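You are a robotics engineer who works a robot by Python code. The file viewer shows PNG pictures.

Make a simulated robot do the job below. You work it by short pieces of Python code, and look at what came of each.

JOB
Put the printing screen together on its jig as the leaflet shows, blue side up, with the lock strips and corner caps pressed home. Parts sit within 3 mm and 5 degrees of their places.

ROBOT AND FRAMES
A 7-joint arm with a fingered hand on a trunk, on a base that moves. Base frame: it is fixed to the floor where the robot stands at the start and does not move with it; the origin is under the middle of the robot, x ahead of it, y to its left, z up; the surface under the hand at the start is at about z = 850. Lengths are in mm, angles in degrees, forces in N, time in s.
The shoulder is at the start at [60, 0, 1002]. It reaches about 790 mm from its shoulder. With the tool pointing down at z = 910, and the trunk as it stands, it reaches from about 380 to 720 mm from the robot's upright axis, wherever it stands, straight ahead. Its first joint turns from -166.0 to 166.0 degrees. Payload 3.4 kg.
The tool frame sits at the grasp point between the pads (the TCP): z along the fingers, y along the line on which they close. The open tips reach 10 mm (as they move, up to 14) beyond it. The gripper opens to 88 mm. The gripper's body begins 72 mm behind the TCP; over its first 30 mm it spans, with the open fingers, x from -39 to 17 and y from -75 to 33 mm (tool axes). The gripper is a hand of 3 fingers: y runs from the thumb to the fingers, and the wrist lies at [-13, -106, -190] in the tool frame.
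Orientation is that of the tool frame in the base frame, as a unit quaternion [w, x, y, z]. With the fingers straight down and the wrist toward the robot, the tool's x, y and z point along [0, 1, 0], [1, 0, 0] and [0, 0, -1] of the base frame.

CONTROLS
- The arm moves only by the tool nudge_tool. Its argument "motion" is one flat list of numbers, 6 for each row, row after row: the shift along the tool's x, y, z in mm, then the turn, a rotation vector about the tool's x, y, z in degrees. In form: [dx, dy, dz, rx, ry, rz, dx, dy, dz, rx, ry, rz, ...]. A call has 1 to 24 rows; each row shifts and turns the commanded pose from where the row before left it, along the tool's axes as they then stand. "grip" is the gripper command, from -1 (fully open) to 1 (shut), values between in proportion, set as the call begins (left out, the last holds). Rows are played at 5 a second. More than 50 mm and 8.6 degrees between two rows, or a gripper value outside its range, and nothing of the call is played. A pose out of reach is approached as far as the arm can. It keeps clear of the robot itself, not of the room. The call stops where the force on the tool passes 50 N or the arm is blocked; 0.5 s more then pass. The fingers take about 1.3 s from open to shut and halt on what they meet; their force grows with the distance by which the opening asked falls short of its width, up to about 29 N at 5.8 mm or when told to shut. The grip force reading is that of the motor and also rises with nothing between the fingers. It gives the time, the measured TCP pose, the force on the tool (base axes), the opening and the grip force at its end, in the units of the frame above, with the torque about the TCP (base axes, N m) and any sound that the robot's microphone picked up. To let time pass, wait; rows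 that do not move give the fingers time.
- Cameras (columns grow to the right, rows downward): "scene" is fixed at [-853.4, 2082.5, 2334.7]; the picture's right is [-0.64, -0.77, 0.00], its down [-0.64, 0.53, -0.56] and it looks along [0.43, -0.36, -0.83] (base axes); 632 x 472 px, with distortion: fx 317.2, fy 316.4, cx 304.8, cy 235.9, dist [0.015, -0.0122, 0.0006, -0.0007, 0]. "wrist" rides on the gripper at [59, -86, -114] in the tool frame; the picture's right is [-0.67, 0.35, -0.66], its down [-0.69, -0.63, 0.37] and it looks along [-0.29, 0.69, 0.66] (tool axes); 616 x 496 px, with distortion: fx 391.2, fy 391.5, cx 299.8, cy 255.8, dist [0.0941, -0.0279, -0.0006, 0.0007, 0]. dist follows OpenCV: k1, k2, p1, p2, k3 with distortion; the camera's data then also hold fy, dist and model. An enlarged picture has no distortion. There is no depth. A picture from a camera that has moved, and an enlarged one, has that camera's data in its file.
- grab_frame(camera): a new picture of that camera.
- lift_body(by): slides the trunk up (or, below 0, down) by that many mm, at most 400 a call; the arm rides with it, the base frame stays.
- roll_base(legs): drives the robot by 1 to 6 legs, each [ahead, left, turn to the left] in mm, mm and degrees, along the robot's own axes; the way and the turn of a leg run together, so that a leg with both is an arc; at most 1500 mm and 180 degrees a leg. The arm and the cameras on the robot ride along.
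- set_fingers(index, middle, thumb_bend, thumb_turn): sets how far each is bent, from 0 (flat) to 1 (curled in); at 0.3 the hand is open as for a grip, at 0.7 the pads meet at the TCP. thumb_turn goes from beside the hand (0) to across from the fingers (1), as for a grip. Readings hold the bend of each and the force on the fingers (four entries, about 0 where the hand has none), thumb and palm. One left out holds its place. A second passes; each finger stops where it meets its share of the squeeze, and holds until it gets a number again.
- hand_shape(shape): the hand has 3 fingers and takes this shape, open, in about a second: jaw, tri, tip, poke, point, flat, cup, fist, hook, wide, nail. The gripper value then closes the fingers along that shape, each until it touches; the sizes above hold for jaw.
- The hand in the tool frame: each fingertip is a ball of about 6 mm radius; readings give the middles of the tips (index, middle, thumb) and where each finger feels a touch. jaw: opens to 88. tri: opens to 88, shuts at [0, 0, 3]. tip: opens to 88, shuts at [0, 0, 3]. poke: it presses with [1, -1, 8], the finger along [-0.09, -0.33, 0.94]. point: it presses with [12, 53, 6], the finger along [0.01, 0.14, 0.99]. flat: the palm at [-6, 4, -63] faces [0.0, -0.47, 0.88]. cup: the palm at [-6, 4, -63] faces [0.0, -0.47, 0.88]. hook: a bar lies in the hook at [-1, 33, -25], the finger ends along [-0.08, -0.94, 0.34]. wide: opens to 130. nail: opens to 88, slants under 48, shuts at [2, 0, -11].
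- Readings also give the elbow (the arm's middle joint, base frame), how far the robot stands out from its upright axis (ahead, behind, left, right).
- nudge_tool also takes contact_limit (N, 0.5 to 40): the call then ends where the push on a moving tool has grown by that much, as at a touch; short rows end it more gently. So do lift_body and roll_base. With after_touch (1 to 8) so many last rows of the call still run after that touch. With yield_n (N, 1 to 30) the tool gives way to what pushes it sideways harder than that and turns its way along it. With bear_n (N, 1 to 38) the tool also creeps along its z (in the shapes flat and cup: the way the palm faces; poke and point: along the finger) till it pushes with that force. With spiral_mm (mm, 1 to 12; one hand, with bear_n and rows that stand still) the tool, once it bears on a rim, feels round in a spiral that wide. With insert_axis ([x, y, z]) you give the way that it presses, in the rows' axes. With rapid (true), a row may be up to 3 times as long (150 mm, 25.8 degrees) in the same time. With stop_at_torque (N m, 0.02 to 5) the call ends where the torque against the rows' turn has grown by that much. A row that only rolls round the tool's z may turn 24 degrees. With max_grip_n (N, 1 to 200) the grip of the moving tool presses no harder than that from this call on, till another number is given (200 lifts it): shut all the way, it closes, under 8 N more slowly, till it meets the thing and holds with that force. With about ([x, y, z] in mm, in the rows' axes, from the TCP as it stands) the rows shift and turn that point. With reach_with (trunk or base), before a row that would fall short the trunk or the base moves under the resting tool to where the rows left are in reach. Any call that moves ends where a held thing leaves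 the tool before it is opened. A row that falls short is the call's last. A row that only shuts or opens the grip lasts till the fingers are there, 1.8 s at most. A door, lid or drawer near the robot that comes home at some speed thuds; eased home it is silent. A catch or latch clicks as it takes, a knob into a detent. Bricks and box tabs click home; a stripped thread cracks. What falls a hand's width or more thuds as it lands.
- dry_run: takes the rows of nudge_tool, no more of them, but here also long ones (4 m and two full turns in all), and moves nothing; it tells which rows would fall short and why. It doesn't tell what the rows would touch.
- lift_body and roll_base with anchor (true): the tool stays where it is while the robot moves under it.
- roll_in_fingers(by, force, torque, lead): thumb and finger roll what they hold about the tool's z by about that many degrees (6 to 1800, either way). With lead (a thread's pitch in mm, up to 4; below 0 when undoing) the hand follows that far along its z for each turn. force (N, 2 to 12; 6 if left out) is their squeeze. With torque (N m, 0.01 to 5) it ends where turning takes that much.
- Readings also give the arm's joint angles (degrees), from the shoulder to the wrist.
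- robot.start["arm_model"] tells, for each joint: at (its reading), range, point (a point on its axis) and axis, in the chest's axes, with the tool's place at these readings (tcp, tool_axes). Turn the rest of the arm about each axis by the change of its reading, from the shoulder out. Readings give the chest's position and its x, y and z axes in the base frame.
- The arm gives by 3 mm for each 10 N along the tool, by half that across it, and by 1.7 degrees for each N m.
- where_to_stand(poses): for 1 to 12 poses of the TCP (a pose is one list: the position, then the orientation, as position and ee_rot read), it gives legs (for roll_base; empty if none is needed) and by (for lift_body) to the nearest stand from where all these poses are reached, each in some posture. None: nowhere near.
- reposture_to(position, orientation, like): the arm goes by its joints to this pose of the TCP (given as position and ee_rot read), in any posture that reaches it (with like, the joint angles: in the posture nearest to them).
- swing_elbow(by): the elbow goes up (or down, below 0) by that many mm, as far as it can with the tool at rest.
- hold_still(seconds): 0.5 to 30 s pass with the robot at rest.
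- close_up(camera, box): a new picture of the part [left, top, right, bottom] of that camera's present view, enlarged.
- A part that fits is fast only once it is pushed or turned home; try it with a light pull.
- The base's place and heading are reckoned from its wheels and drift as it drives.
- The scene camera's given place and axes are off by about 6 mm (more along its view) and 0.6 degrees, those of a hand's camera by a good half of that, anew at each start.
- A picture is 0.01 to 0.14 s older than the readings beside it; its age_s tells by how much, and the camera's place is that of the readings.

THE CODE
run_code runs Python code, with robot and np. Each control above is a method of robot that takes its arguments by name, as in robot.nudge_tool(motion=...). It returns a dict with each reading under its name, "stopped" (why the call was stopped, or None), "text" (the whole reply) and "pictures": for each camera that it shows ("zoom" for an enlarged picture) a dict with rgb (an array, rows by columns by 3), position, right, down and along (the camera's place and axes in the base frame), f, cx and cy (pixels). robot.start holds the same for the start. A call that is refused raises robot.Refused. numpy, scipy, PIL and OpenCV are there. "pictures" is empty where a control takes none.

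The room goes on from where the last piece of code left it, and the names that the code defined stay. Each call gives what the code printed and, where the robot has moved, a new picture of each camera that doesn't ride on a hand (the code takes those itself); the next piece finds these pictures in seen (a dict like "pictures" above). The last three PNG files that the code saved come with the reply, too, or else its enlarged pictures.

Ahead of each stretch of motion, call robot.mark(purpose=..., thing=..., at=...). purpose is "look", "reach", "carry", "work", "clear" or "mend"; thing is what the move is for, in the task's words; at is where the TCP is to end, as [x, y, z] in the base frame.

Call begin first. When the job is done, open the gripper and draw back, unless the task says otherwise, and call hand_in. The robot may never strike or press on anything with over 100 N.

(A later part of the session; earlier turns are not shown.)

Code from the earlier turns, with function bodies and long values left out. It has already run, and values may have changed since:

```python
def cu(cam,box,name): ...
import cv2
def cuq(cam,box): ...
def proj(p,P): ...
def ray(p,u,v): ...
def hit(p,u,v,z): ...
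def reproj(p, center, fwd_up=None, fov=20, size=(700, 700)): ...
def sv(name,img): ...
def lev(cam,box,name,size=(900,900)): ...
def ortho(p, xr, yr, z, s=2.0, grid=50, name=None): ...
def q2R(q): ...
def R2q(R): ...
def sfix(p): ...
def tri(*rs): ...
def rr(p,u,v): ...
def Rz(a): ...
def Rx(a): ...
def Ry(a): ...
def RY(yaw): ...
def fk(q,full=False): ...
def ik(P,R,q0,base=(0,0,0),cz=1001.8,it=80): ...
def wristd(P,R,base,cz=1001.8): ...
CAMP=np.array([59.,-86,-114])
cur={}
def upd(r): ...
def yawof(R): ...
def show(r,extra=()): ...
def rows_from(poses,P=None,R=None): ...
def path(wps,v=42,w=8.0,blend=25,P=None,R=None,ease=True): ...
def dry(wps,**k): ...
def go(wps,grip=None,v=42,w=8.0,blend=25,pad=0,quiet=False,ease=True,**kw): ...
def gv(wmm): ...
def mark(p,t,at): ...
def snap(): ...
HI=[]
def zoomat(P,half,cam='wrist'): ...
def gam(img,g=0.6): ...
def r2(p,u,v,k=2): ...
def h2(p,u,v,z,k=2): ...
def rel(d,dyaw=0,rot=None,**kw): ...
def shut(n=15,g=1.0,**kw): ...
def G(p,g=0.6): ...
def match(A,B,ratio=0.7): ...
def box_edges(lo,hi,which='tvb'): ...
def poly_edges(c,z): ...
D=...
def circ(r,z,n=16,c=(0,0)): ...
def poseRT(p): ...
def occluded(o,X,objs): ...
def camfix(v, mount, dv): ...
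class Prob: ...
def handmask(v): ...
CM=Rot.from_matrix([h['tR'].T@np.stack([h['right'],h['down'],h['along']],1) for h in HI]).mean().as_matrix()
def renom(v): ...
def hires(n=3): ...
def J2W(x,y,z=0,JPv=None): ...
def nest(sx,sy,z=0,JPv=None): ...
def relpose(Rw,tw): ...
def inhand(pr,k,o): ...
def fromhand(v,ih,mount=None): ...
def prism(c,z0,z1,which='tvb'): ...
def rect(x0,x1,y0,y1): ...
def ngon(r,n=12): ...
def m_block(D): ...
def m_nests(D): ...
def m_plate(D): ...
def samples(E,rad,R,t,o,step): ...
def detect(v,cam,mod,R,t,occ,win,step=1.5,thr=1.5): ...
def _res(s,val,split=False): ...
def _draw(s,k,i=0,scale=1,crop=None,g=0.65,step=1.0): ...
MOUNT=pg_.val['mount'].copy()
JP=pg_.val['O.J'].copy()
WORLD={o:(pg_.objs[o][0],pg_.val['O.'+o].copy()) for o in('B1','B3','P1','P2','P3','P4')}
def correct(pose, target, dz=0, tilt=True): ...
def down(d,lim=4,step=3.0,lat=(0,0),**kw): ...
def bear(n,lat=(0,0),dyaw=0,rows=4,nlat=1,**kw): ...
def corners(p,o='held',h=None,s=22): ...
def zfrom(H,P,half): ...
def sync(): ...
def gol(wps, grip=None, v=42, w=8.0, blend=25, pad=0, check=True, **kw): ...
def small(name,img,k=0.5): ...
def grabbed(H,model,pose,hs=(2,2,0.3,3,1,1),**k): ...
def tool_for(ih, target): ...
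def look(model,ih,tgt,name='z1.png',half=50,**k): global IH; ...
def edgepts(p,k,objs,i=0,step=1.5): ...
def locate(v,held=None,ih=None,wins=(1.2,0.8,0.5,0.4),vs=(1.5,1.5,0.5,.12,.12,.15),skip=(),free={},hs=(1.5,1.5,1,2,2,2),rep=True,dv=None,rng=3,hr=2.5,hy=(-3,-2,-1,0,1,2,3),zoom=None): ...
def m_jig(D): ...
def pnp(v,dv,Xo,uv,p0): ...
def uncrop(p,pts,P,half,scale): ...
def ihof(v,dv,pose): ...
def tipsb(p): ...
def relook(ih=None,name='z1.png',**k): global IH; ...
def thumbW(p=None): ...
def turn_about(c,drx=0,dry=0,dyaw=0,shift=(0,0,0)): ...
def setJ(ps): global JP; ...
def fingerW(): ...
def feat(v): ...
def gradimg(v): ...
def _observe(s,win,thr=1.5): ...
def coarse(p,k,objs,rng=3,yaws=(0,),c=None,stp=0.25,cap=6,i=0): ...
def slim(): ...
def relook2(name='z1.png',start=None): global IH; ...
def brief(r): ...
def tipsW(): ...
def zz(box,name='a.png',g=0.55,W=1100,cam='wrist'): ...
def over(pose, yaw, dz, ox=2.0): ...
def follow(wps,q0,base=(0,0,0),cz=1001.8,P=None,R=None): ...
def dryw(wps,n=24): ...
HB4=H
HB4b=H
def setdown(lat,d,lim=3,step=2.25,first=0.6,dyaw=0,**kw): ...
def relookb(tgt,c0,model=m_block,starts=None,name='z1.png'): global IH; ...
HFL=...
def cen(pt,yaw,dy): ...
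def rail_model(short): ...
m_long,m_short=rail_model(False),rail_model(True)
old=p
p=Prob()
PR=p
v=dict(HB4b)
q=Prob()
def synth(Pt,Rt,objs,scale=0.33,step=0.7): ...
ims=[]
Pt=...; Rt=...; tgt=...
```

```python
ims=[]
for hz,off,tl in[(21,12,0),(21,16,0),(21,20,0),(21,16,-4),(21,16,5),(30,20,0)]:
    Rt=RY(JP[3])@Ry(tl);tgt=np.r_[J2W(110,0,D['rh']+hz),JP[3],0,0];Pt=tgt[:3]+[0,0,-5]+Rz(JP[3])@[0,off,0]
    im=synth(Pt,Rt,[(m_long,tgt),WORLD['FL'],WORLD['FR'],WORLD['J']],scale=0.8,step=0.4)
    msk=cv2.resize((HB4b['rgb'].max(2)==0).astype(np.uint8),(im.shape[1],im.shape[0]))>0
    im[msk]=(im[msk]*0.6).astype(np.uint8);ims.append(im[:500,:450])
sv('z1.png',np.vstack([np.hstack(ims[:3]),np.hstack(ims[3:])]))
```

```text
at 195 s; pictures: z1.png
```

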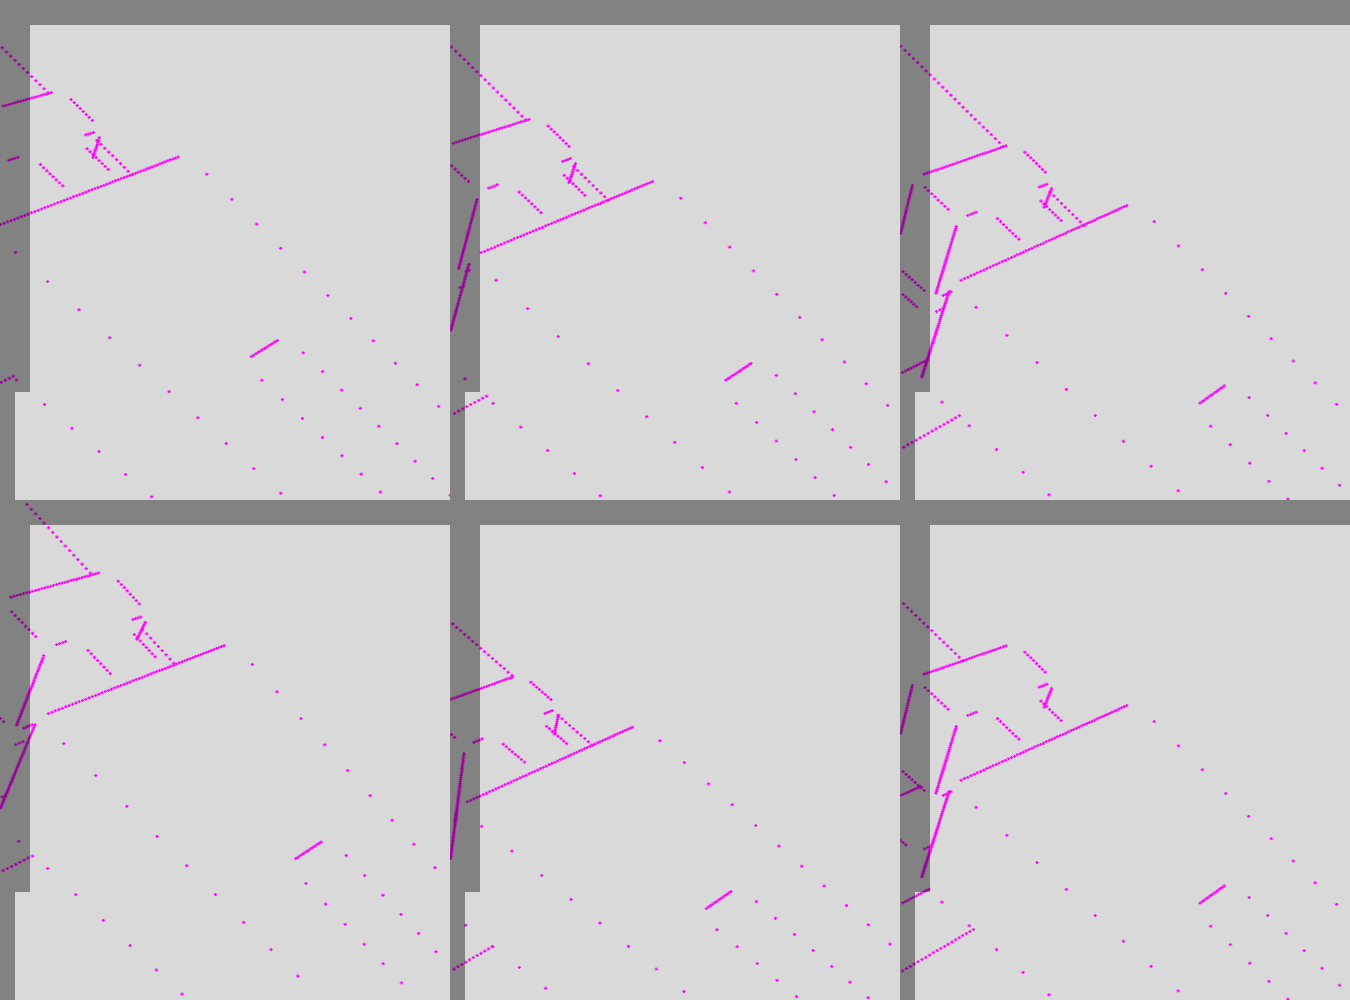

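```python
c=camfix(HB4,MOUNT,np.zeros(6));print('table corner',hit(c,530/0.6,265/0.6,850),hit(c,640/0.6,372/0.6,850))
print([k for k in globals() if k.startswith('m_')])
l1=WORLD['L1'][1];dv=np.array([-0.7,3,0,0,0,0.])
Pg,Rg=over(l1,l1[3],30,ox=1.0);Pg=Pg-dv[:3]
mark('reach','long rail',Pg)
r=gol([(cur['P']+[0,0,32],cur['R']),(np.array([510,270,955.]),RY(-30)),(Pg+[0,0,28],Rg),(Pg,Rg)],grip=gv(42),pad=1)
H=hires();SKJ=('J','NR','NL','FR','FL')
p=locate(H,dv=dv,skip=SKJ,rng=2.5)
sv('z1.png',p.draw('v',scale=0.6));HL1=H
```

```text
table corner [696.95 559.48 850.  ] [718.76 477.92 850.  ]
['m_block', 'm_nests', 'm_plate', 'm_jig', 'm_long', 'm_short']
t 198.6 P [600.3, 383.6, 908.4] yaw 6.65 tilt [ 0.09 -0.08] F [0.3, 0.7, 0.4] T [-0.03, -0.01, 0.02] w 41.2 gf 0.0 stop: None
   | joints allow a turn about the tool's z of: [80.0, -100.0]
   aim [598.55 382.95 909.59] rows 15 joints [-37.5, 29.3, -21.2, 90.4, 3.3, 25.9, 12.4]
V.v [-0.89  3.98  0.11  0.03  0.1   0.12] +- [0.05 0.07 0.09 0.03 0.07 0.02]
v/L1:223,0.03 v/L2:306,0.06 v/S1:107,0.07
at 199 s; pictures: scene, z1.png
```

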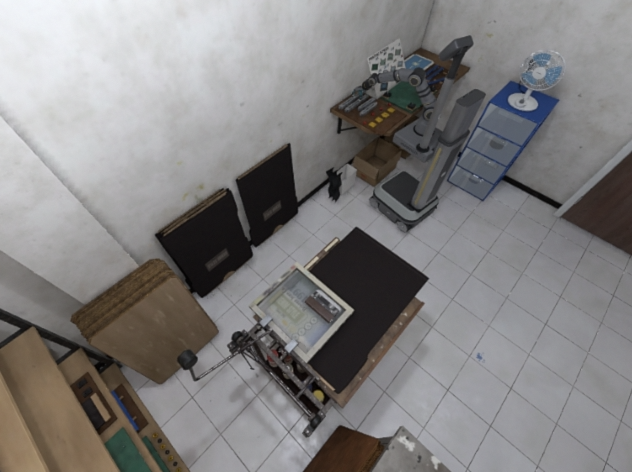

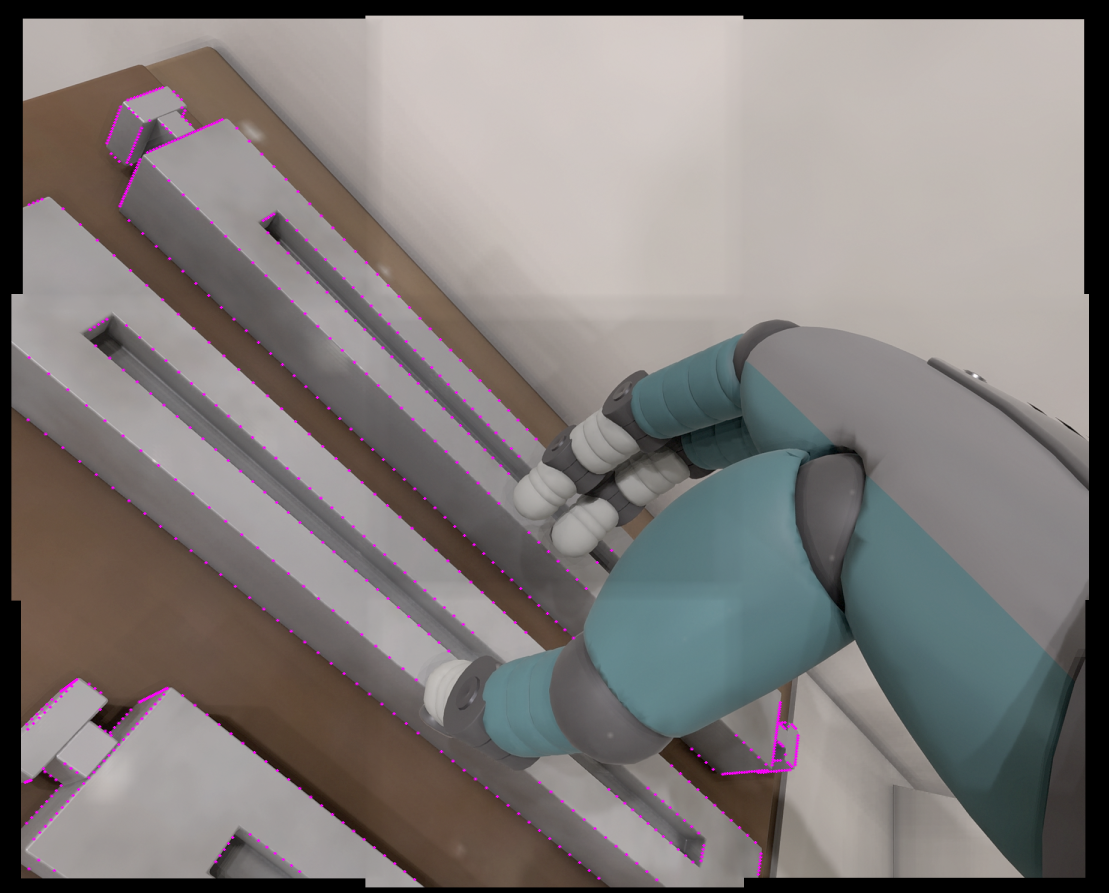

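```python
dv=p.val['V.v'].copy()
q=Prob();q.view('a',HB4,(2,2,0.5,.1,.1,0.2));q.view('b',HB4b,(2,2,0.5,.1,.1,0.2));q.view('c',HL1,(0.01,0.01,0.5,.1,.1,0.01))
q.val['V.a']=PR.val['V.a']+[-0.7,3,0,0,0,0];q.val['V.b']=PR.val['V.b']+[-0.7,3,0,0,0,0];q.val['V.c']=dv.copy()
for k in 'abc':q.pri['V.'+k][[0,1,5]]=q.val['V.'+k][[0,1,5]]
q.obj('B4',m_block,PR.val['O.B4']+[-0.7,3,0,0,0,0],sig=(1,1,0.05,1,0,0),views=['a','b'])
for k in('L1','L2','S1','S2'):q.obj(k,*WORLD[k],sig=(2,2,1,1,0,0))
q.dims(['rw','rh','rl','rs','gw','ge','t1','tn','tl','th','tt'],1.0)
q.extra.append(lambda s,v:np.array([(v['O.'+k][2]-v['D.rh'][0]-857.9)/0.1 for k in('L1','L2','S1','S2')]+[(v['D.rl'][0]-v['D.rs'][0]-40)/0.05]))
q.solve((0.8,0.5,0.4));q.report()
for k in ['rh','rl','rs','ge','t1','tn','tl','th','tt']:D[k]=float(q.val['D.'+k][0])
D['gs']=D['ge']
for k in('L1','L2','S1','S2'):WORLD[k]=(WORLD[k][0],q.val['O.'+k].copy())
dv=q.val['V.c'].copy()
l1=WORLD['L1'][1]
Pg,Rg=over(l1,l1[3]-dv[5],-5.5,ox=1.0);Pg=Pg-dv[:3]
mark('reach','long rail',Pg)
r=go([(Pg+[0,0,14],Rg),(Pg,Rg)],v=14,pad=1,blend=6)
H=hires();p=locate(H,dv=dv,skip=SKJ,rng=1.5)
O=cur['P']+p.val['V.v'][:3];print('rail in tool',cur['R'].T@(l1[:3]-O),r['fingertips'])
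sv('z1.png',p.draw('v',scale=0.5))
```

```text
V.a [-0.71  3.07  0.41  0.03 -0.05 -0.01] +- [0.23 0.31 0.25 0.05 0.07 0.05]
V.b [-0.7   4.15 -0.15  0.04  0.04  0.17] +- [0.23 0.31 0.22 0.05 0.06 0.07]
V.c [-0.89  3.98  0.15  0.02  0.04  0.12] +- [0.01 0.01 0.26 0.07 0.08 0.01]
O.B4 [477.35 508.19 882.18   0.46   0.     0.  ] +- [0.17 0.28 0.05 0.14 0.   0.  ]
O.L1 [598.04 384.89 879.55   6.89   0.     0.  ] +- [0.17 0.22 0.11 0.05 0.   0.  ]
O.L2 [653.59 391.61 879.53   6.88   0.     0.  ] +- [0.26 0.21 0.11 0.06 0.   0.  ]
O.S1 [539.71 334.56 879.57   4.72   0.     0.  ] +- [0.14 0.29 0.11 0.09 0.   0.  ]
O.S2 [486.94 371.54 879.56   6.91   0.     0.  ] +- [0.17 0.37 0.12 0.12 0.   0.  ]
D.rw [15.02] +- [0.04]
D.rh [21.65] +- [0.07]
D.rl [127.34] +- [0.24]
D.rs [87.34] +- [0.24]
D.gw [3.98] +- [0.03]
D.ge [25.9] +- [0.19]
D.t1 [5.34] +- [0.19]
D.tn [3.48] +- [0.12]
D.tl [6.19] +- [0.09]
D.th [7.52] +- [0.09]
D.tt [6.18] +- [0.09]
a/B4:201,0.05 a/L1:270,0.03 a/L2:147,0.07 a/S1:153,0.03 a/S2:65,0.02 b/B4:128,0.07 b/L1:89,0.06 b/L2:133,0.06 b/S1:117,0.03 b/S2:138,0.04 c/L1:224,0.03 c/L2:306,0.04 c/S1:107,0.06
t 200.3 P [597.7, 382.4, 875.2] yaw 6.65 tilt [0. 0.] F [-0.7, 0.3, -0.4] T [-0.02, 0.02, 0.02] w 41.6 gf 0.0 stop: None
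   | touch: [-, [-9.1, 44.9, -5.4], -]
   | joints allow a turn about the tool's z of: [90.0, -100.0]
V.v [-1.04  4.17 -0.92  0.05  0.05  0.12] +- [0.07 0.06 0.09 0.04 0.09 0.03]
v/L1:227,0.04 v/L2:55,0.09 v/S1:154,0.05
rail in tool [-1.84  1.18 -5.27] [[4.8, 26.2, 3.2], [-9.2, 27.2, 2.9], [0.1, -27.3, 1.4]]
at 200 s; pictures: scene, z1.png
```

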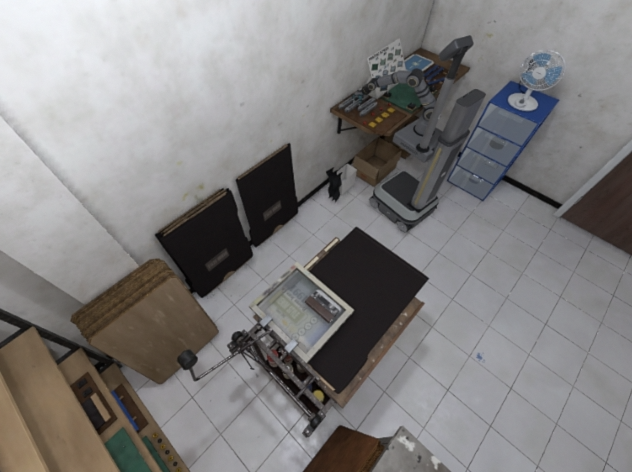

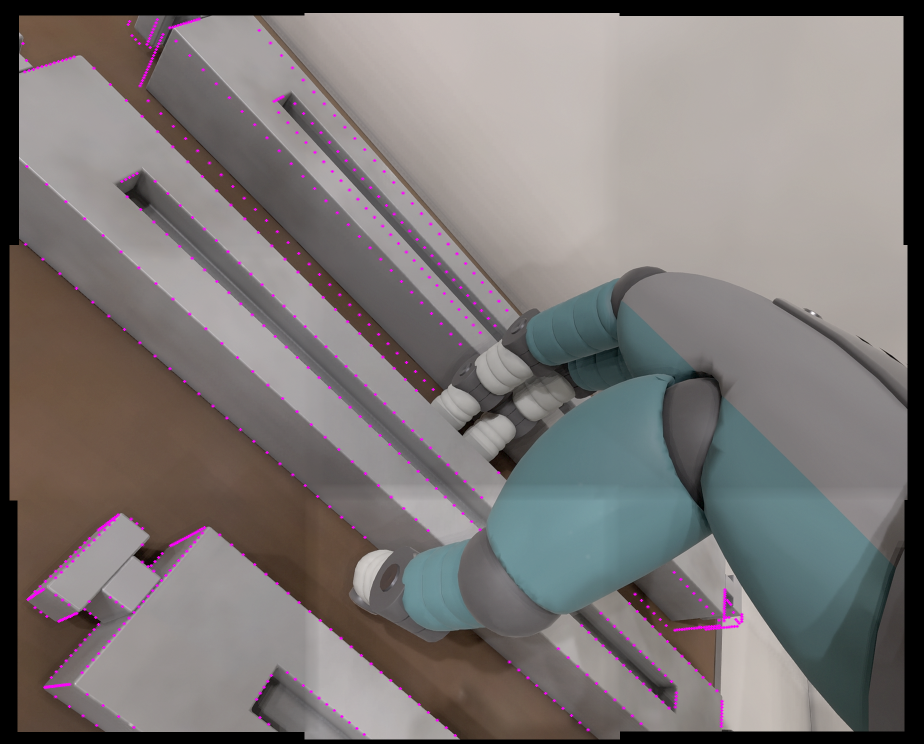

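```python
dv=p.val['V.v'].copy()
r=shut(25)
l1=WORLD.pop('L1')[1]
H=hires();p,IH=grabbed(H,m_long,l1-np.r_[dv[:3],0,0,0],dv=dv,skip=SKJ,rng=1.5,free={'L2':(4,1,0.01,1.5,0.01,0.01)})
print(tipsb(p));WORLD['L2']=(m_long,p.val['O.L2'].copy());dv=p.val['V.v'].copy()
sv('z1.png',p.draw('v',scale=0.5))
```

```text
t 201.9 P [597.9, 382.5, 875.4] yaw 6.65 tilt [0. 0.] F [-0.1, 0.1, 0.0] T [0.01, -0.02, 0.01] w 22.5 gf 25.4 stop: None
   | mean force: [0.04, -0.04, 0.26]
   | finger forces: [14.6, 8.3, 0.0, 0.0, 22.9, 0.0]
   | fingertips: [[5.0, 17.9, 2.9], [-10.0, 19.0, 3.7], [-0.3, -17.7, 1.6]]
   | touch: [[4.7, 14.8, 3.0], [-10.4, 14.5, 1.9], [-0.1, -14.8, 1.6]]
   | joints allow a turn about the tool's z of: [90.0, -100.0]
V.v [-0.95  4.17 -0.95  0.04  0.04  0.11] +- [0.09 0.13 0.14 0.09 0.1  0.11]
O.L2 [657.   391.9  879.53   7.22   0.    -0.  ] +- [0.14 0.3  0.01 0.15 0.01 0.01]
O.held [597.96 384.91 879.59   6.6   -0.06   0.07] +- [0.14 0.33 0.19 0.16 0.17 0.29]
v/L2:214,0.06 v/S1:150,0.05 v/held:213,0.03
[[ 17.1    6.89  -8.01]
 [ 18.22  -8.11  -8.83]
 [-18.49   1.56  -6.76]]
at 202 s; pictures: scene, z1.png
```

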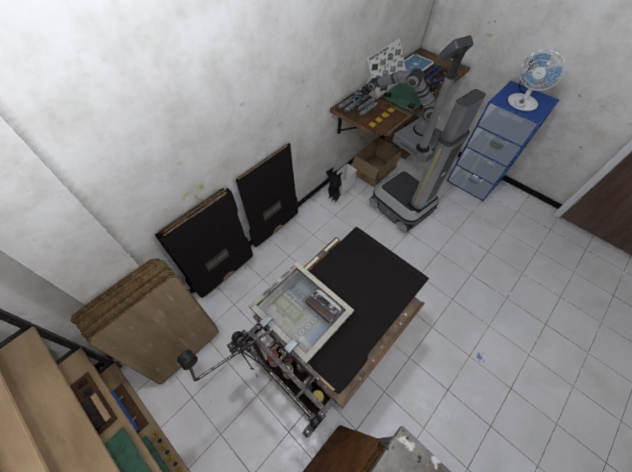

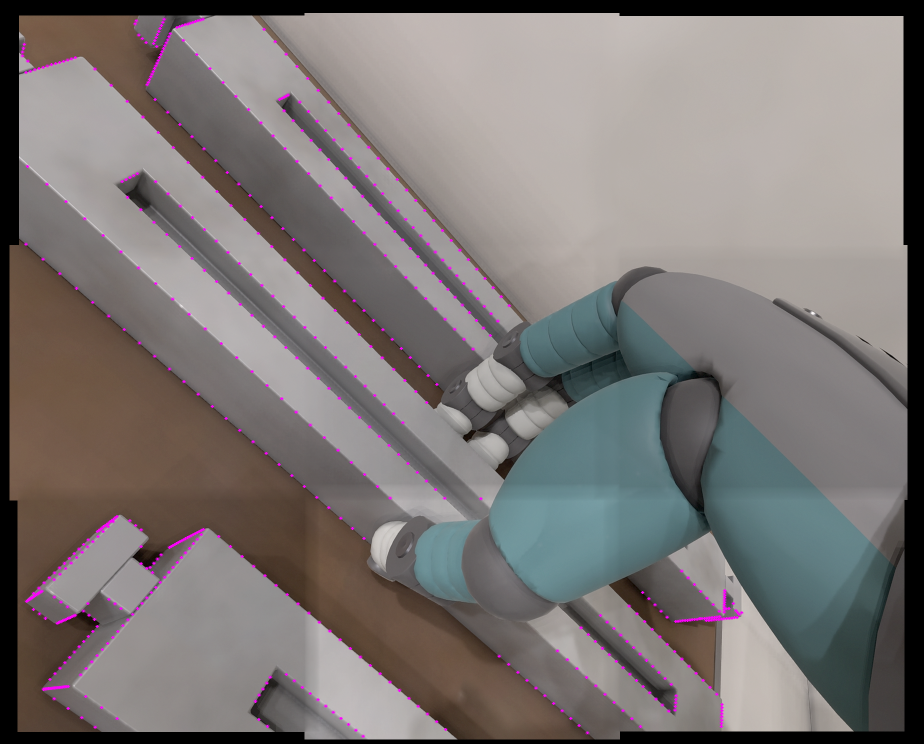

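```python
ims=[]
for dx,dy,hz in[(0,50,60),(0,70,60),(-40,60,50),(-50,40,50),(15,60,60),(-60,50,45)]:
    tgt=np.r_[J2W(110+dx,dy,D['rh']+hz),JP[3],0,0];Pt,Rt=tool_for(IH,tgt)
    im=synth(Pt,Rt,[(m_long,tgt),WORLD['FL'],WORLD['FR'],WORLD['J'],(m_jig,JP)])
    ims.append(im)
sv('z1.png',np.vstack([np.hstack(ims[:3]),np.hstack(ims[3:])]))
```

```text
at 202 s; pictures: z1.png
```

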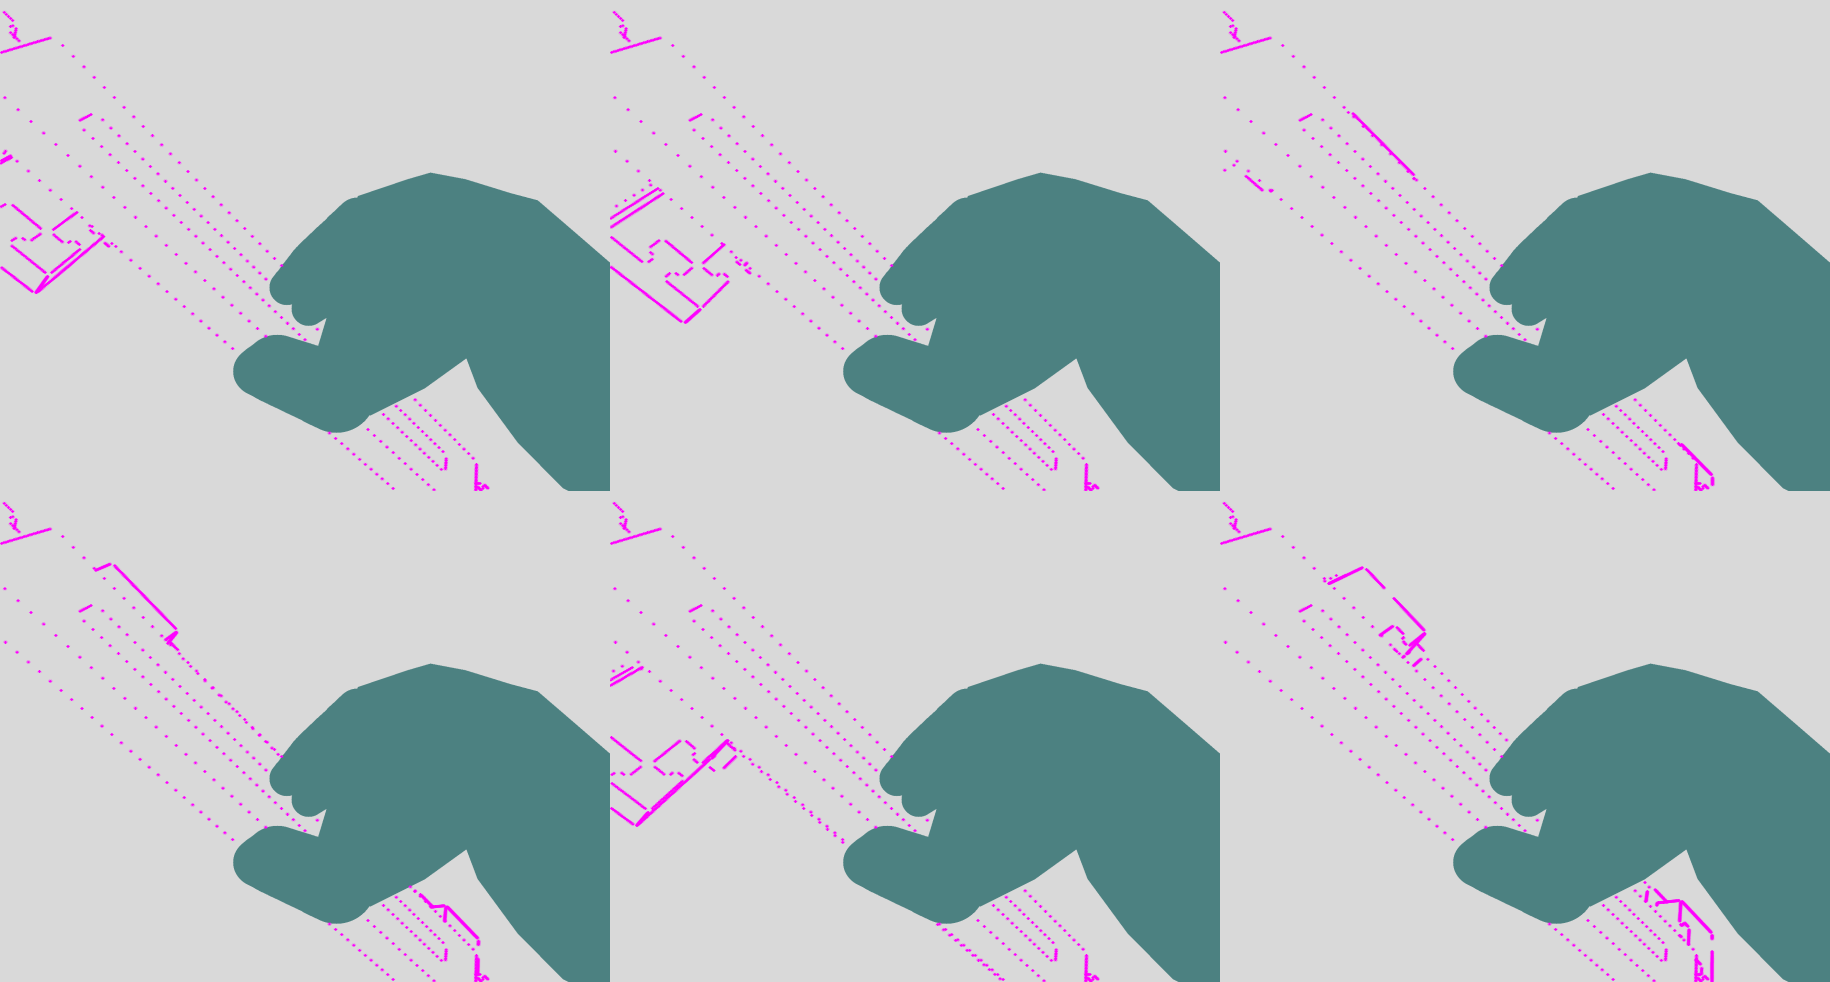

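```python
TG=[*J2W(110,0,D['rh']),JP[3]]
Pt,Rt=tool_for(IH,TG);Pt=Pt-[-0.8,2.8,-0.4]
PA=Pt+Rz(JP[3])@[0,75,62]
mark('carry','long rail',Pt)
r=gol([(cur['P']+[0,0,66],cur['R']),(np.r_[(cur['P']+Rz(JP[3])@[-115,0,0])[:2],950],Rt),(PA+Rz(JP[3])@[-5,90,6],Rt),(PA,Rt)],pad=3,v=36)
print(r.get('mean force'))
H=hires();HA=H
p=locate(H,m_long,IH,dv=[-0.8,2.8,-0.4,0,0,0],skip=('L2','S1','S2','P1','P2','P3','P4'),rng=3,hr=1,hy=(-.5,0,.5))
IH=inhand(p,'v','held')
sv('z1.png',p.draw('v',scale=0.65))
```

```text
t 205.6 P [525.8, 58.6, 945.4] yaw 7.54 tilt [ 0.26 -0.23] F [-0.1, 0.8, -0.4] T [-0.03, -0.01, 0.03] w 22.0 gf 25.0 stop: None
   | mean force: [0.36, -0.52, -1.97]
   | touch: [[4.2, 14.7, 2.6], [-8.6, 15.0, 3.5], [0.3, -15.6, 2.3]]
   | joints allow a turn about the tool's z of: [160.0, -100.0]
   aim [524.14  58.16 946.9 ] rows 18 joints [-20.4, 19.1, -53.8, 105.3, 56.7, 44.6, -71.7]
[0.36, -0.52, -1.97]
V.v [-0.5   1.9  -0.27 -0.02  0.   -0.03] +- [0.25 0.15 0.34 0.11 0.11 0.13]
O.held [526.56  58.6  950.04   7.48   0.6    0.38] +- [0.28 0.36 0.38 0.19 0.2  0.31]
v/J:19,0.29 v/FL:119,0.04 v/held:214,0.04
at 206 s; pictures: scene, z1.png
```

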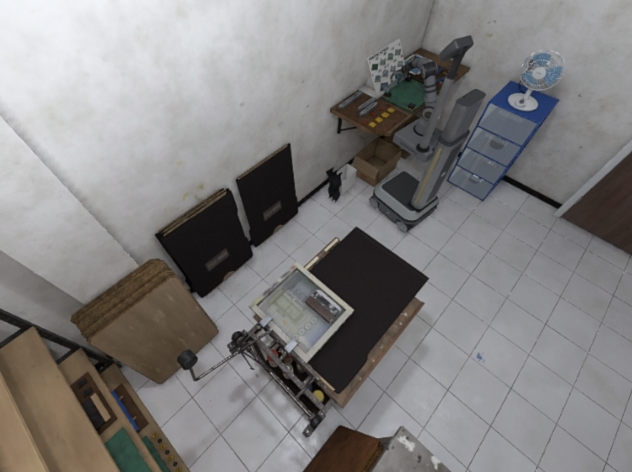

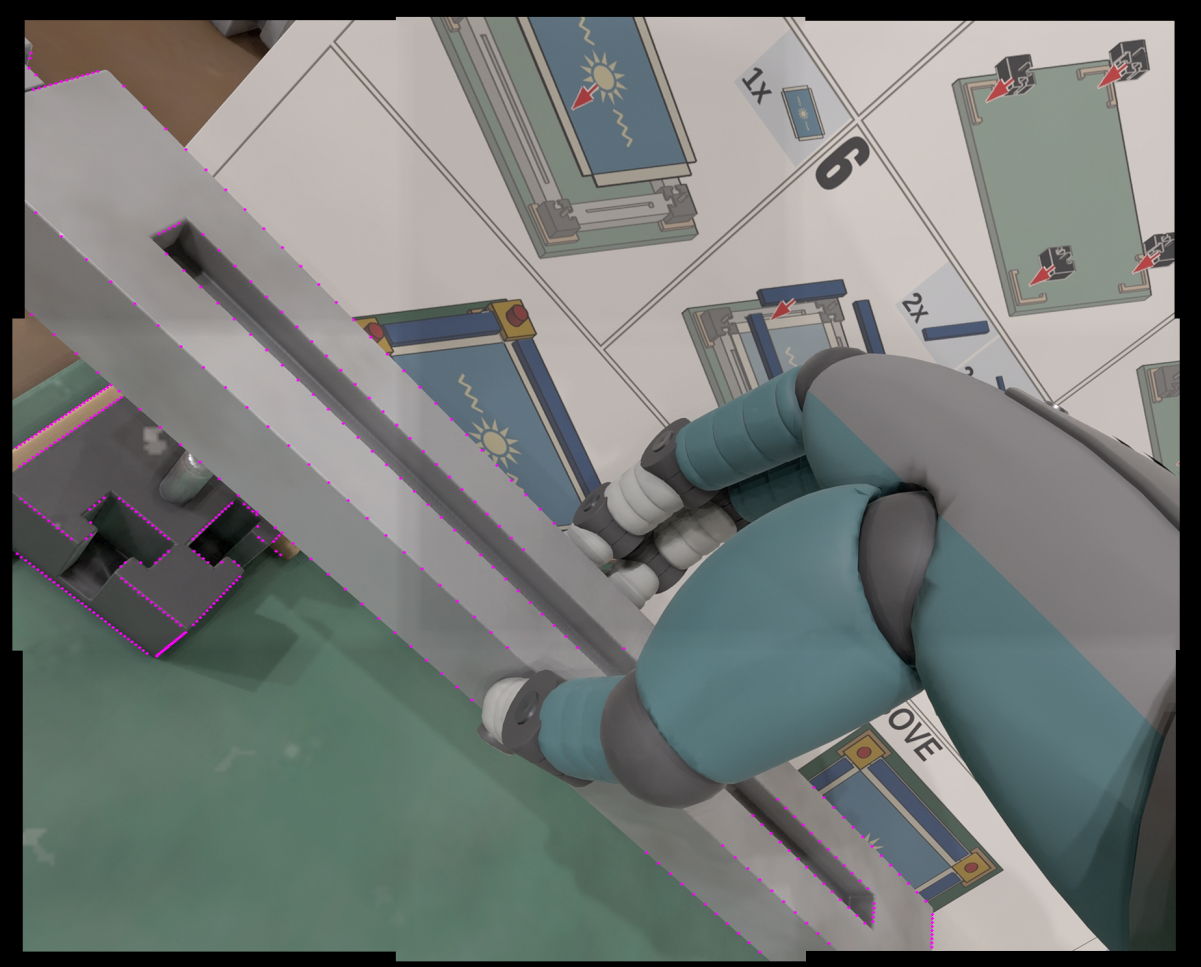

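```python
print(len(HI),[ (i,np.round(h['tP']).tolist()) for i,h in enumerate(HI)][-26:])
LF=np.array([0.,7.0,31.0])
def planes(val):
    d,yw,ln=val.get('LF',LF);Rl=Rz(yw)
    o=np.array([574.,0,857.])+Rl@[d,0,0]
    Rj,tj=poseRT(val['O.J'] if 'O.J' in val else JP)
    return {'L':(o,Rl@[0,-1,0],Rl@[np.sin(np.radians(ln)),0,np.cos(np.radians(ln))]),'J':(tj,Rj@[0,-1,0],Rj@[1,0,0])}
PRNG={'L':((-212,212),(2,295)),'J':((-180,180),(-140,140))}
def rectify(p,k,pl,s=4.0):
    v=p.views[k][0];cam=p.cam(k,v,p.val);o,eu,ev=planes(p.val)[pl];(u0,u1),(v0,v1)=PRNG[pl]
    U,V=np.meshgrid(np.arange(u0,u1,1/s),np.arange(v1,v0,-1/s));X=o+U[...,None]*eu+V[...,None]*ev
    Xf=X.reshape(-1,3);uv=proj(cam,Xf).reshape(*U.shape,2).astype(np.float32);dep=((Xf-cam['position'])@cam['along']).reshape(U.shape)
    img=cv2.remap(v['rgb'],uv[...,0],uv[...,1],cv2.INTER_CUBIC)
    hm=cv2.dilate(handmask(v),np.ones((25,25),np.uint8))
    ok=(cv2.remap(hm,uv[...,0],uv[...,1],cv2.INTER_NEAREST,borderValue=1)==0)&(dep>30)
    Dv=p.getD(p.val);occ=[]
    for ob in p.objs:
        if p.objs[ob][1] is None or k in p.objs[ob][1]:
            if p.objs[ob][0] is m_jig and pl=='J':continue
            B=p.objs[ob][0](Dv)[1].copy()
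            if len(B)==0:continue
            B[:,0]-=1.5;B[:,1]+=1.5;occ.append((*p.RT(ob,p.val,Dv),B))
    Xs=X[::4,::4];oc=occluded(cam['position'],Xs.reshape(-1,3),occ).reshape(Xs.shape[:2]).astype(np.uint8)
    ok&=cv2.resize(oc,(U.shape[1],U.shape[0]),interpolation=cv2.INTER_NEAREST)==0
    n=np.cross(eu,ev);rayv=X-cam['position'];dist=np.linalg.norm(rayv,axis=2);res=dist/cam['f']/np.abs(rayv@n/dist)
    ok&=res<0.7
    return img,ok,(u0,v1,s),cam,res
def topix(cam,pl,val,g,xy):
    o,eu,ev=planes(val)[pl];return proj(cam,o+(g[0]+xy[:,:1]/g[2])*eu+(g[1]-xy[:,1:]/g[2])*ev)
def hp_(img,ok):
    g=np.log(img.astype(np.float32).mean(2)+8);w=ok.astype(np.float32)
    return (cv2.GaussianBlur(g,(0,0),1.3)-cv2.GaussianBlur(g*w,(0,0),9)/(cv2.GaussianBlur(w,(0,0),9)+1e-3))*w
def matchp(p,a,b,pl,win=3.0,half=20,thr=0.8,cache=None,nmax=150):
    cache={} if cache is None else cache
    for k in(a,b):
        if (k,pl) not in cache:
            im,ok,g,cam,res=rectify(p,k,pl);cache[k,pl]=(hp_(im,ok),ok,g,cam,res)
    A,oa,g,ca,ra=cache[a,pl];B,ob,g,cb,rb=cache[b,pl];w=int(win*g[2])
    m=cv2.erode((oa&ob).astype(np.uint8),np.ones((2*half+5,2*half+5),np.uint8),borderValue=0)
    m[:half+w+1]=0;m[-half-w-1:]=0;m[:,:half+w+1]=0;m[:,-half-w-1:]=0
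    if m.sum()==0:return None
    pts=cv2.goodFeaturesToTrack(A,nmax,0.02,22,mask=m,blockSize=15)
    if pts is None:return None
    out=[]
    for x,y in pts[:,0].astype(int):
        T=A[y-half:y+half+1,x-half:x+half+1];S=B[y-half-w:y+half+w+1,x-half-w:x+half+w+1]
        C=cv2.matchTemplate(S,T,cv2.TM_CCOEFF_NORMED);j,i=np.unravel_index(C.argmax(),C.shape)
        if C[j,i]<thr or not(0<i<2*w and 0<j<2*w):continue
        gx,gy=(C[j,i+1]-C[j,i-1])/2,(C[j+1,i]-C[j-1,i])/2
        Hh=np.array([[C[j,i+1]-2*C[j,i]+C[j,i-1],(C[j+1,i+1]-C[j+1,i-1]-C[j-1,i+1]+C[j-1,i-1])/4],[0,C[j+1,i]-2*C[j,i]+C[j-1,i]]]);Hh[1,0]=Hh[0,1]
        ev=np.linalg.eigvalsh(-Hh)
        if ev[0]<0.12*ev[1] or ev[0]<=0:continue
        d=-np.linalg.solve(Hh,[gx,gy])
        if np.abs(d).max()>1:continue
        out.append((x,y,x+i-w+d[0],y+j-w+d[1],max(ra[y,x],rb[y,x])))
    if len(out)<2:return None
    out=np.array(out);return dict(a=a,b=b,pl=pl,ua=topix(ca,pl,p.val,g,out[:,:2]),ub=topix(cb,pl,p.val,g,out[:,2:4]),res=out[:,4],w=np.ones(len(out)))
def onplane(cam,uv,P):
    o,eu,ev=P;d=(uv[:,:1]-cam['cx'])/cam['f']*cam['right']+(uv[:,1:]-cam['cy'])/cam['f']*cam['down']+cam['along']
    n=np.cross(eu,ev);X=cam['position']+d*((o-cam['position'])@n/(d@n))[:,None]-o;return np.c_[X@eu,X@ev]
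def mres(s,val,raw=False):
    PL=planes(val);cams={k:s.cam(k,s.views[k][0],val) for k in s.views};out=[]
    for m in s.mt:
        e=onplane(cams[m['a']],m['ua'],PL[m['pl']])-onplane(cams[m['b']],m['ub'],PL[m['pl']])
        out.append(e if raw else (e*(m['w']/(0.15+0.8*m['res']))[:,None]).ravel())
    return out if raw else (np.concatenate(out) if out else np.zeros(0))
def rematch(p,pairs,win,pls='LJ'):
    cache={};p.mt=[]
    for a,b in pairs:
        for pl in pls:
            m=matchp(p,a,b,pl,win,cache=cache,thr=0.8 if pl=='L' else 0.7)
            if m is not None:p.mt.append(m)
    if mres not in p.extra:p.extra.append(mres)
def reweight(p,c):
    for m,e in zip(p.mt,mres(p,p.val,True)):m['w']=1/np.sqrt(1+(np.linalg.norm(e,axis=1)/c)**4)
def mrep(p): print(' '.join('%s-%s/%s:%d,%.2f'%(m['a'],m['b'],m['pl'],len(e),np.median(np.linalg.norm(e,axis=1))) for m,e in zip(p.mt,mres(p,p.val,True))))
q=Prob();q.view('A',HA);q.val['V.A']=p.val['V.v'].copy();q.view('F',HFL);q.val['V.F']=np.array([-0.73,2.34,-0.53,-0.1,-0.1,0.07])
q.obj('held',m_long,p.val['O.held'],views=['A'])
for k in('J','FL','FR'):q.obj(k,*WORLD[k])
ims=[]
for k in 'AF':
    for pl in 'LJ':
        im,ok,*_=rectify(q,k,pl);im=gam(im,0.7)*ok[...,None];ims.append(cv2.resize(im,(800,560),interpolation=cv2.INTER_AREA))
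sv('z1.png',np.vstack([np.hstack(ims[:2]),np.hstack(ims[2:])]))
```

```text
92 [(66, [287.0, 123.0, 886.0]), (67, [287.0, 123.0, 886.0]), (68, [286.0, 121.0, 887.0]), (69, [291.0, 120.0, 888.0]), (70, [284.0, 384.0, 911.0]), (71, [285.0, 383.0, 876.0]), (72, [285.0, 383.0, 876.0]), (73, [552.0, -166.0, 913.0]), (74, [551.0, -161.0, 895.0]), (75, [553.0, -162.0, 892.0]), (76, [552.0, -163.0, 885.0]), (77, [551.0, -163.0, 918.0]), (78, [482.0, 505.0, 937.0]), (79, [478.0, 506.0, 876.0]), (80, [478.0, 506.0, 876.0]), (81, [517.0, 133.0, 913.0]), (82, [516.0, 131.0, 894.0]), (83, [518.0, 130.0, 892.0]), (84, [518.0, 130.0, 889.0]), (85, [518.0, 130.0, 889.0]), (86, [516.0, 129.0, 889.0]), (87, [515.0, 129.0, 919.0]), (88, [600.0, 384.0, 908.0]), (89, [598.0, 383.0, 875.0]), (90, [598.0, 383.0, 875.0]), (91, [526.0, 59.0, 945.0])]
at 206 s; pictures: z1.png
```

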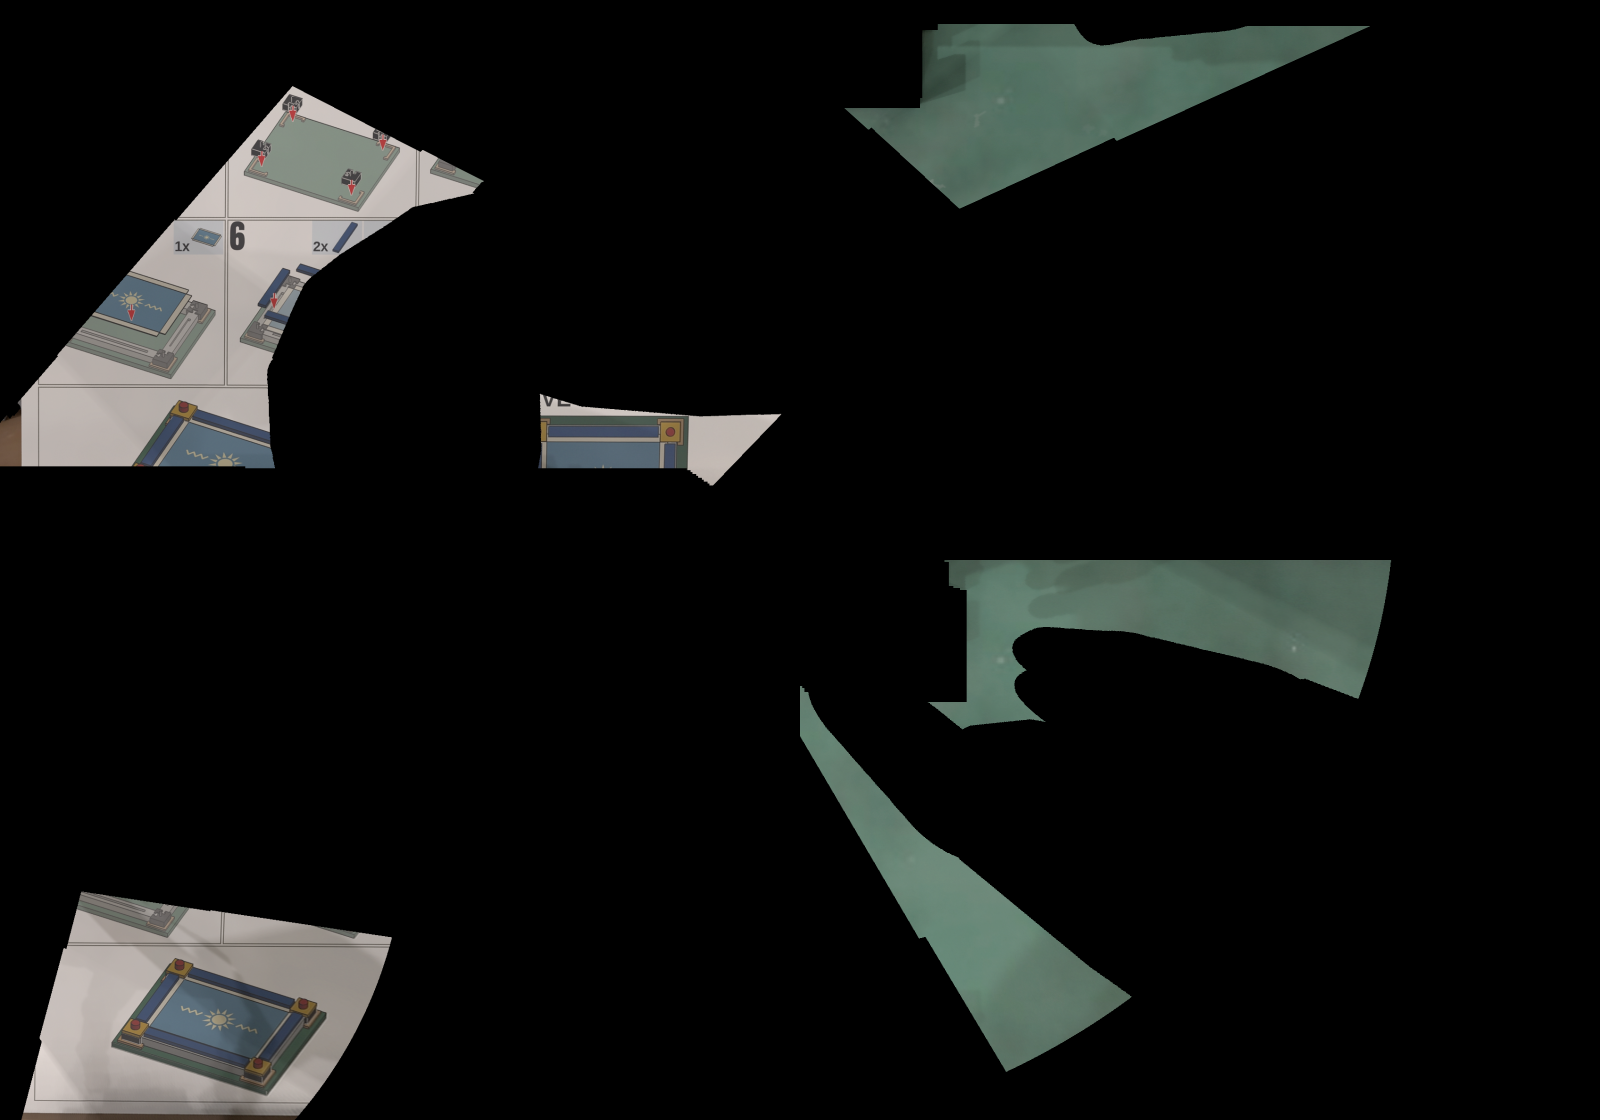

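```python
dvA=p.val['V.v'].copy();hpA=p.val['O.held'].copy()
fl,fr=WORLD['FL'][1],WORLD['FR'][1]
mid=(fl[:2]+fr[:2])/2;yw=np.degrees(np.arctan2(-(fl[0]-fr[0]),fl[1]-fr[1]));TG=[mid[0],mid[1],JP[2]+D['rh'],yw];print(TG,np.linalg.norm(fl[:2]-fr[:2]))
P,R=correct(hpA,TG,dz=28)
r=go([(P+[0,0,24],R),(P,R)],v=22,pad=2,blend=8)
H=hires();HB=H
sv('z1.png',cv2.resize(gam(H['rgb'],0.7),None,fx=0.6,fy=0.6,interpolation=cv2.INTER_AREA))
```

```text
[np.float64(533.7661530779083), np.float64(-15.45889172801617), np.float64(889.6795830540271), np.float64(7.48282284713976)] 300.0712813933161
t 207.3 P [530.1, -16.1, 913.4] yaw 7.71 tilt [-0.62 -0.37] F [0.1, 0.1, -1.7] T [-0.01, 0.01, 0.06] w 22.0 gf 24.4 stop: None
   | mean force: [0.42, -0.01, -2.09]
   | touch: [[5.3, 15.2, 3.0], [-9.7, 15.8, 3.2], [0.4, -15.3, 1.3]]
   | joints allow a turn about the tool's z of: [160.0, -80.0]
at 207 s; pictures: scene, z1.png
```

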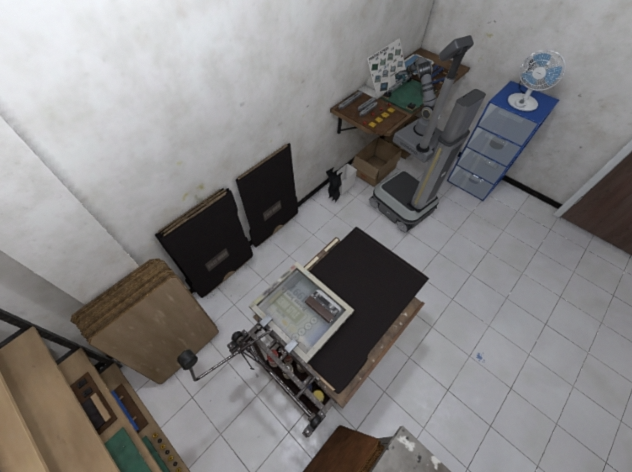

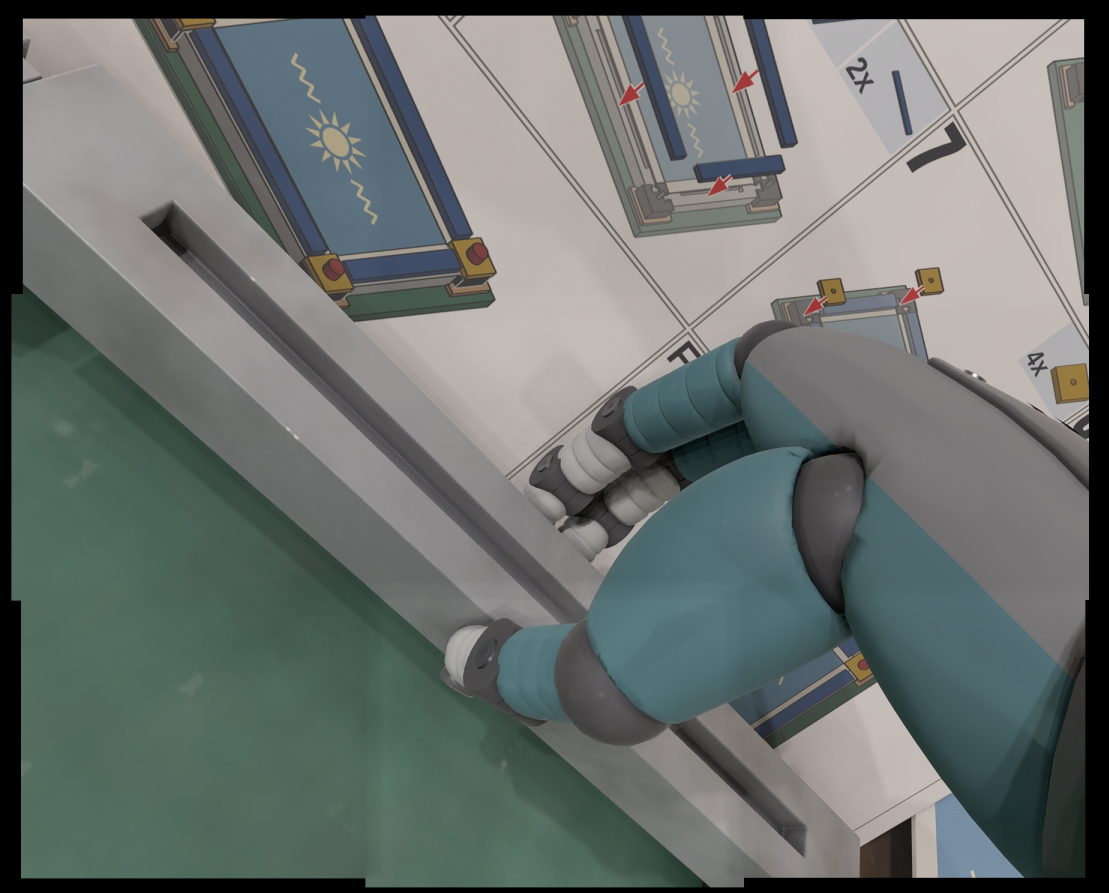

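```python
import time
t0=time.time()
q=Prob();VS=(1.5,1.5,0.6,.12,.12,.15)
for k,h,d in[('A',HA,dvA),('B',HB,[-0.5,2.3,-0.3,0,0,0]),('F',HFL,[-0.73,2.34,-0.53,-0.1,-0.1,0.07]),('R',HI[77],[0.09,-1.04,-0.32,0.02,0.02,-0.17])]:
    q.view(k,h,VS);q.val['V.'+k]=np.array(d,float);q.pri['V.'+k][:2]=np.array(d)[:2]
q.par('LF',[0,7,31],[8,2,3])
q.obj('J',m_nests,JP,sig=0)
for k in('FL','FR'):q.obj(k,*WORLD[k],sig=(0.5,0.5,0.1,0.7,0,0))
q.obj('hA',m_long,hpA,sig=(1.5,1.5,1,1,1,1),views=['A'])
hb=fromhand(HB,IH);hb[:3]+=q.val['V.B'][:3];q.obj('hB',m_long,hb,sig=(1.5,1.5,1,1,1,1),views=['B'])
PAIRS=[('A','B'),('A','F'),('B','F'),('A','R'),('B','R'),('F','R')]
rematch(q,PAIRS,10,'L');mrep(q)
from scipy.optimize import least_squares
def f(x):
    v=dict(q.val);v['LF']=x;return mres(q,v)
s=least_squares(f,q.val['LF'],loss='cauchy',f_scale=2);print(s.x);q.val['LF']=s.x;mrep(q);print(time.time()-t0)
```

```text
A-F/L:8,2.47 B-F/L:13,4.68 A-R/L:7,1.41
[ 2.39  6.85 30.34]
A-F/L:8,0.21 B-F/L:13,1.36 A-R/L:7,0.25
8.556336879730225
at 207 s; pictures: none, as the robot has not moved
```

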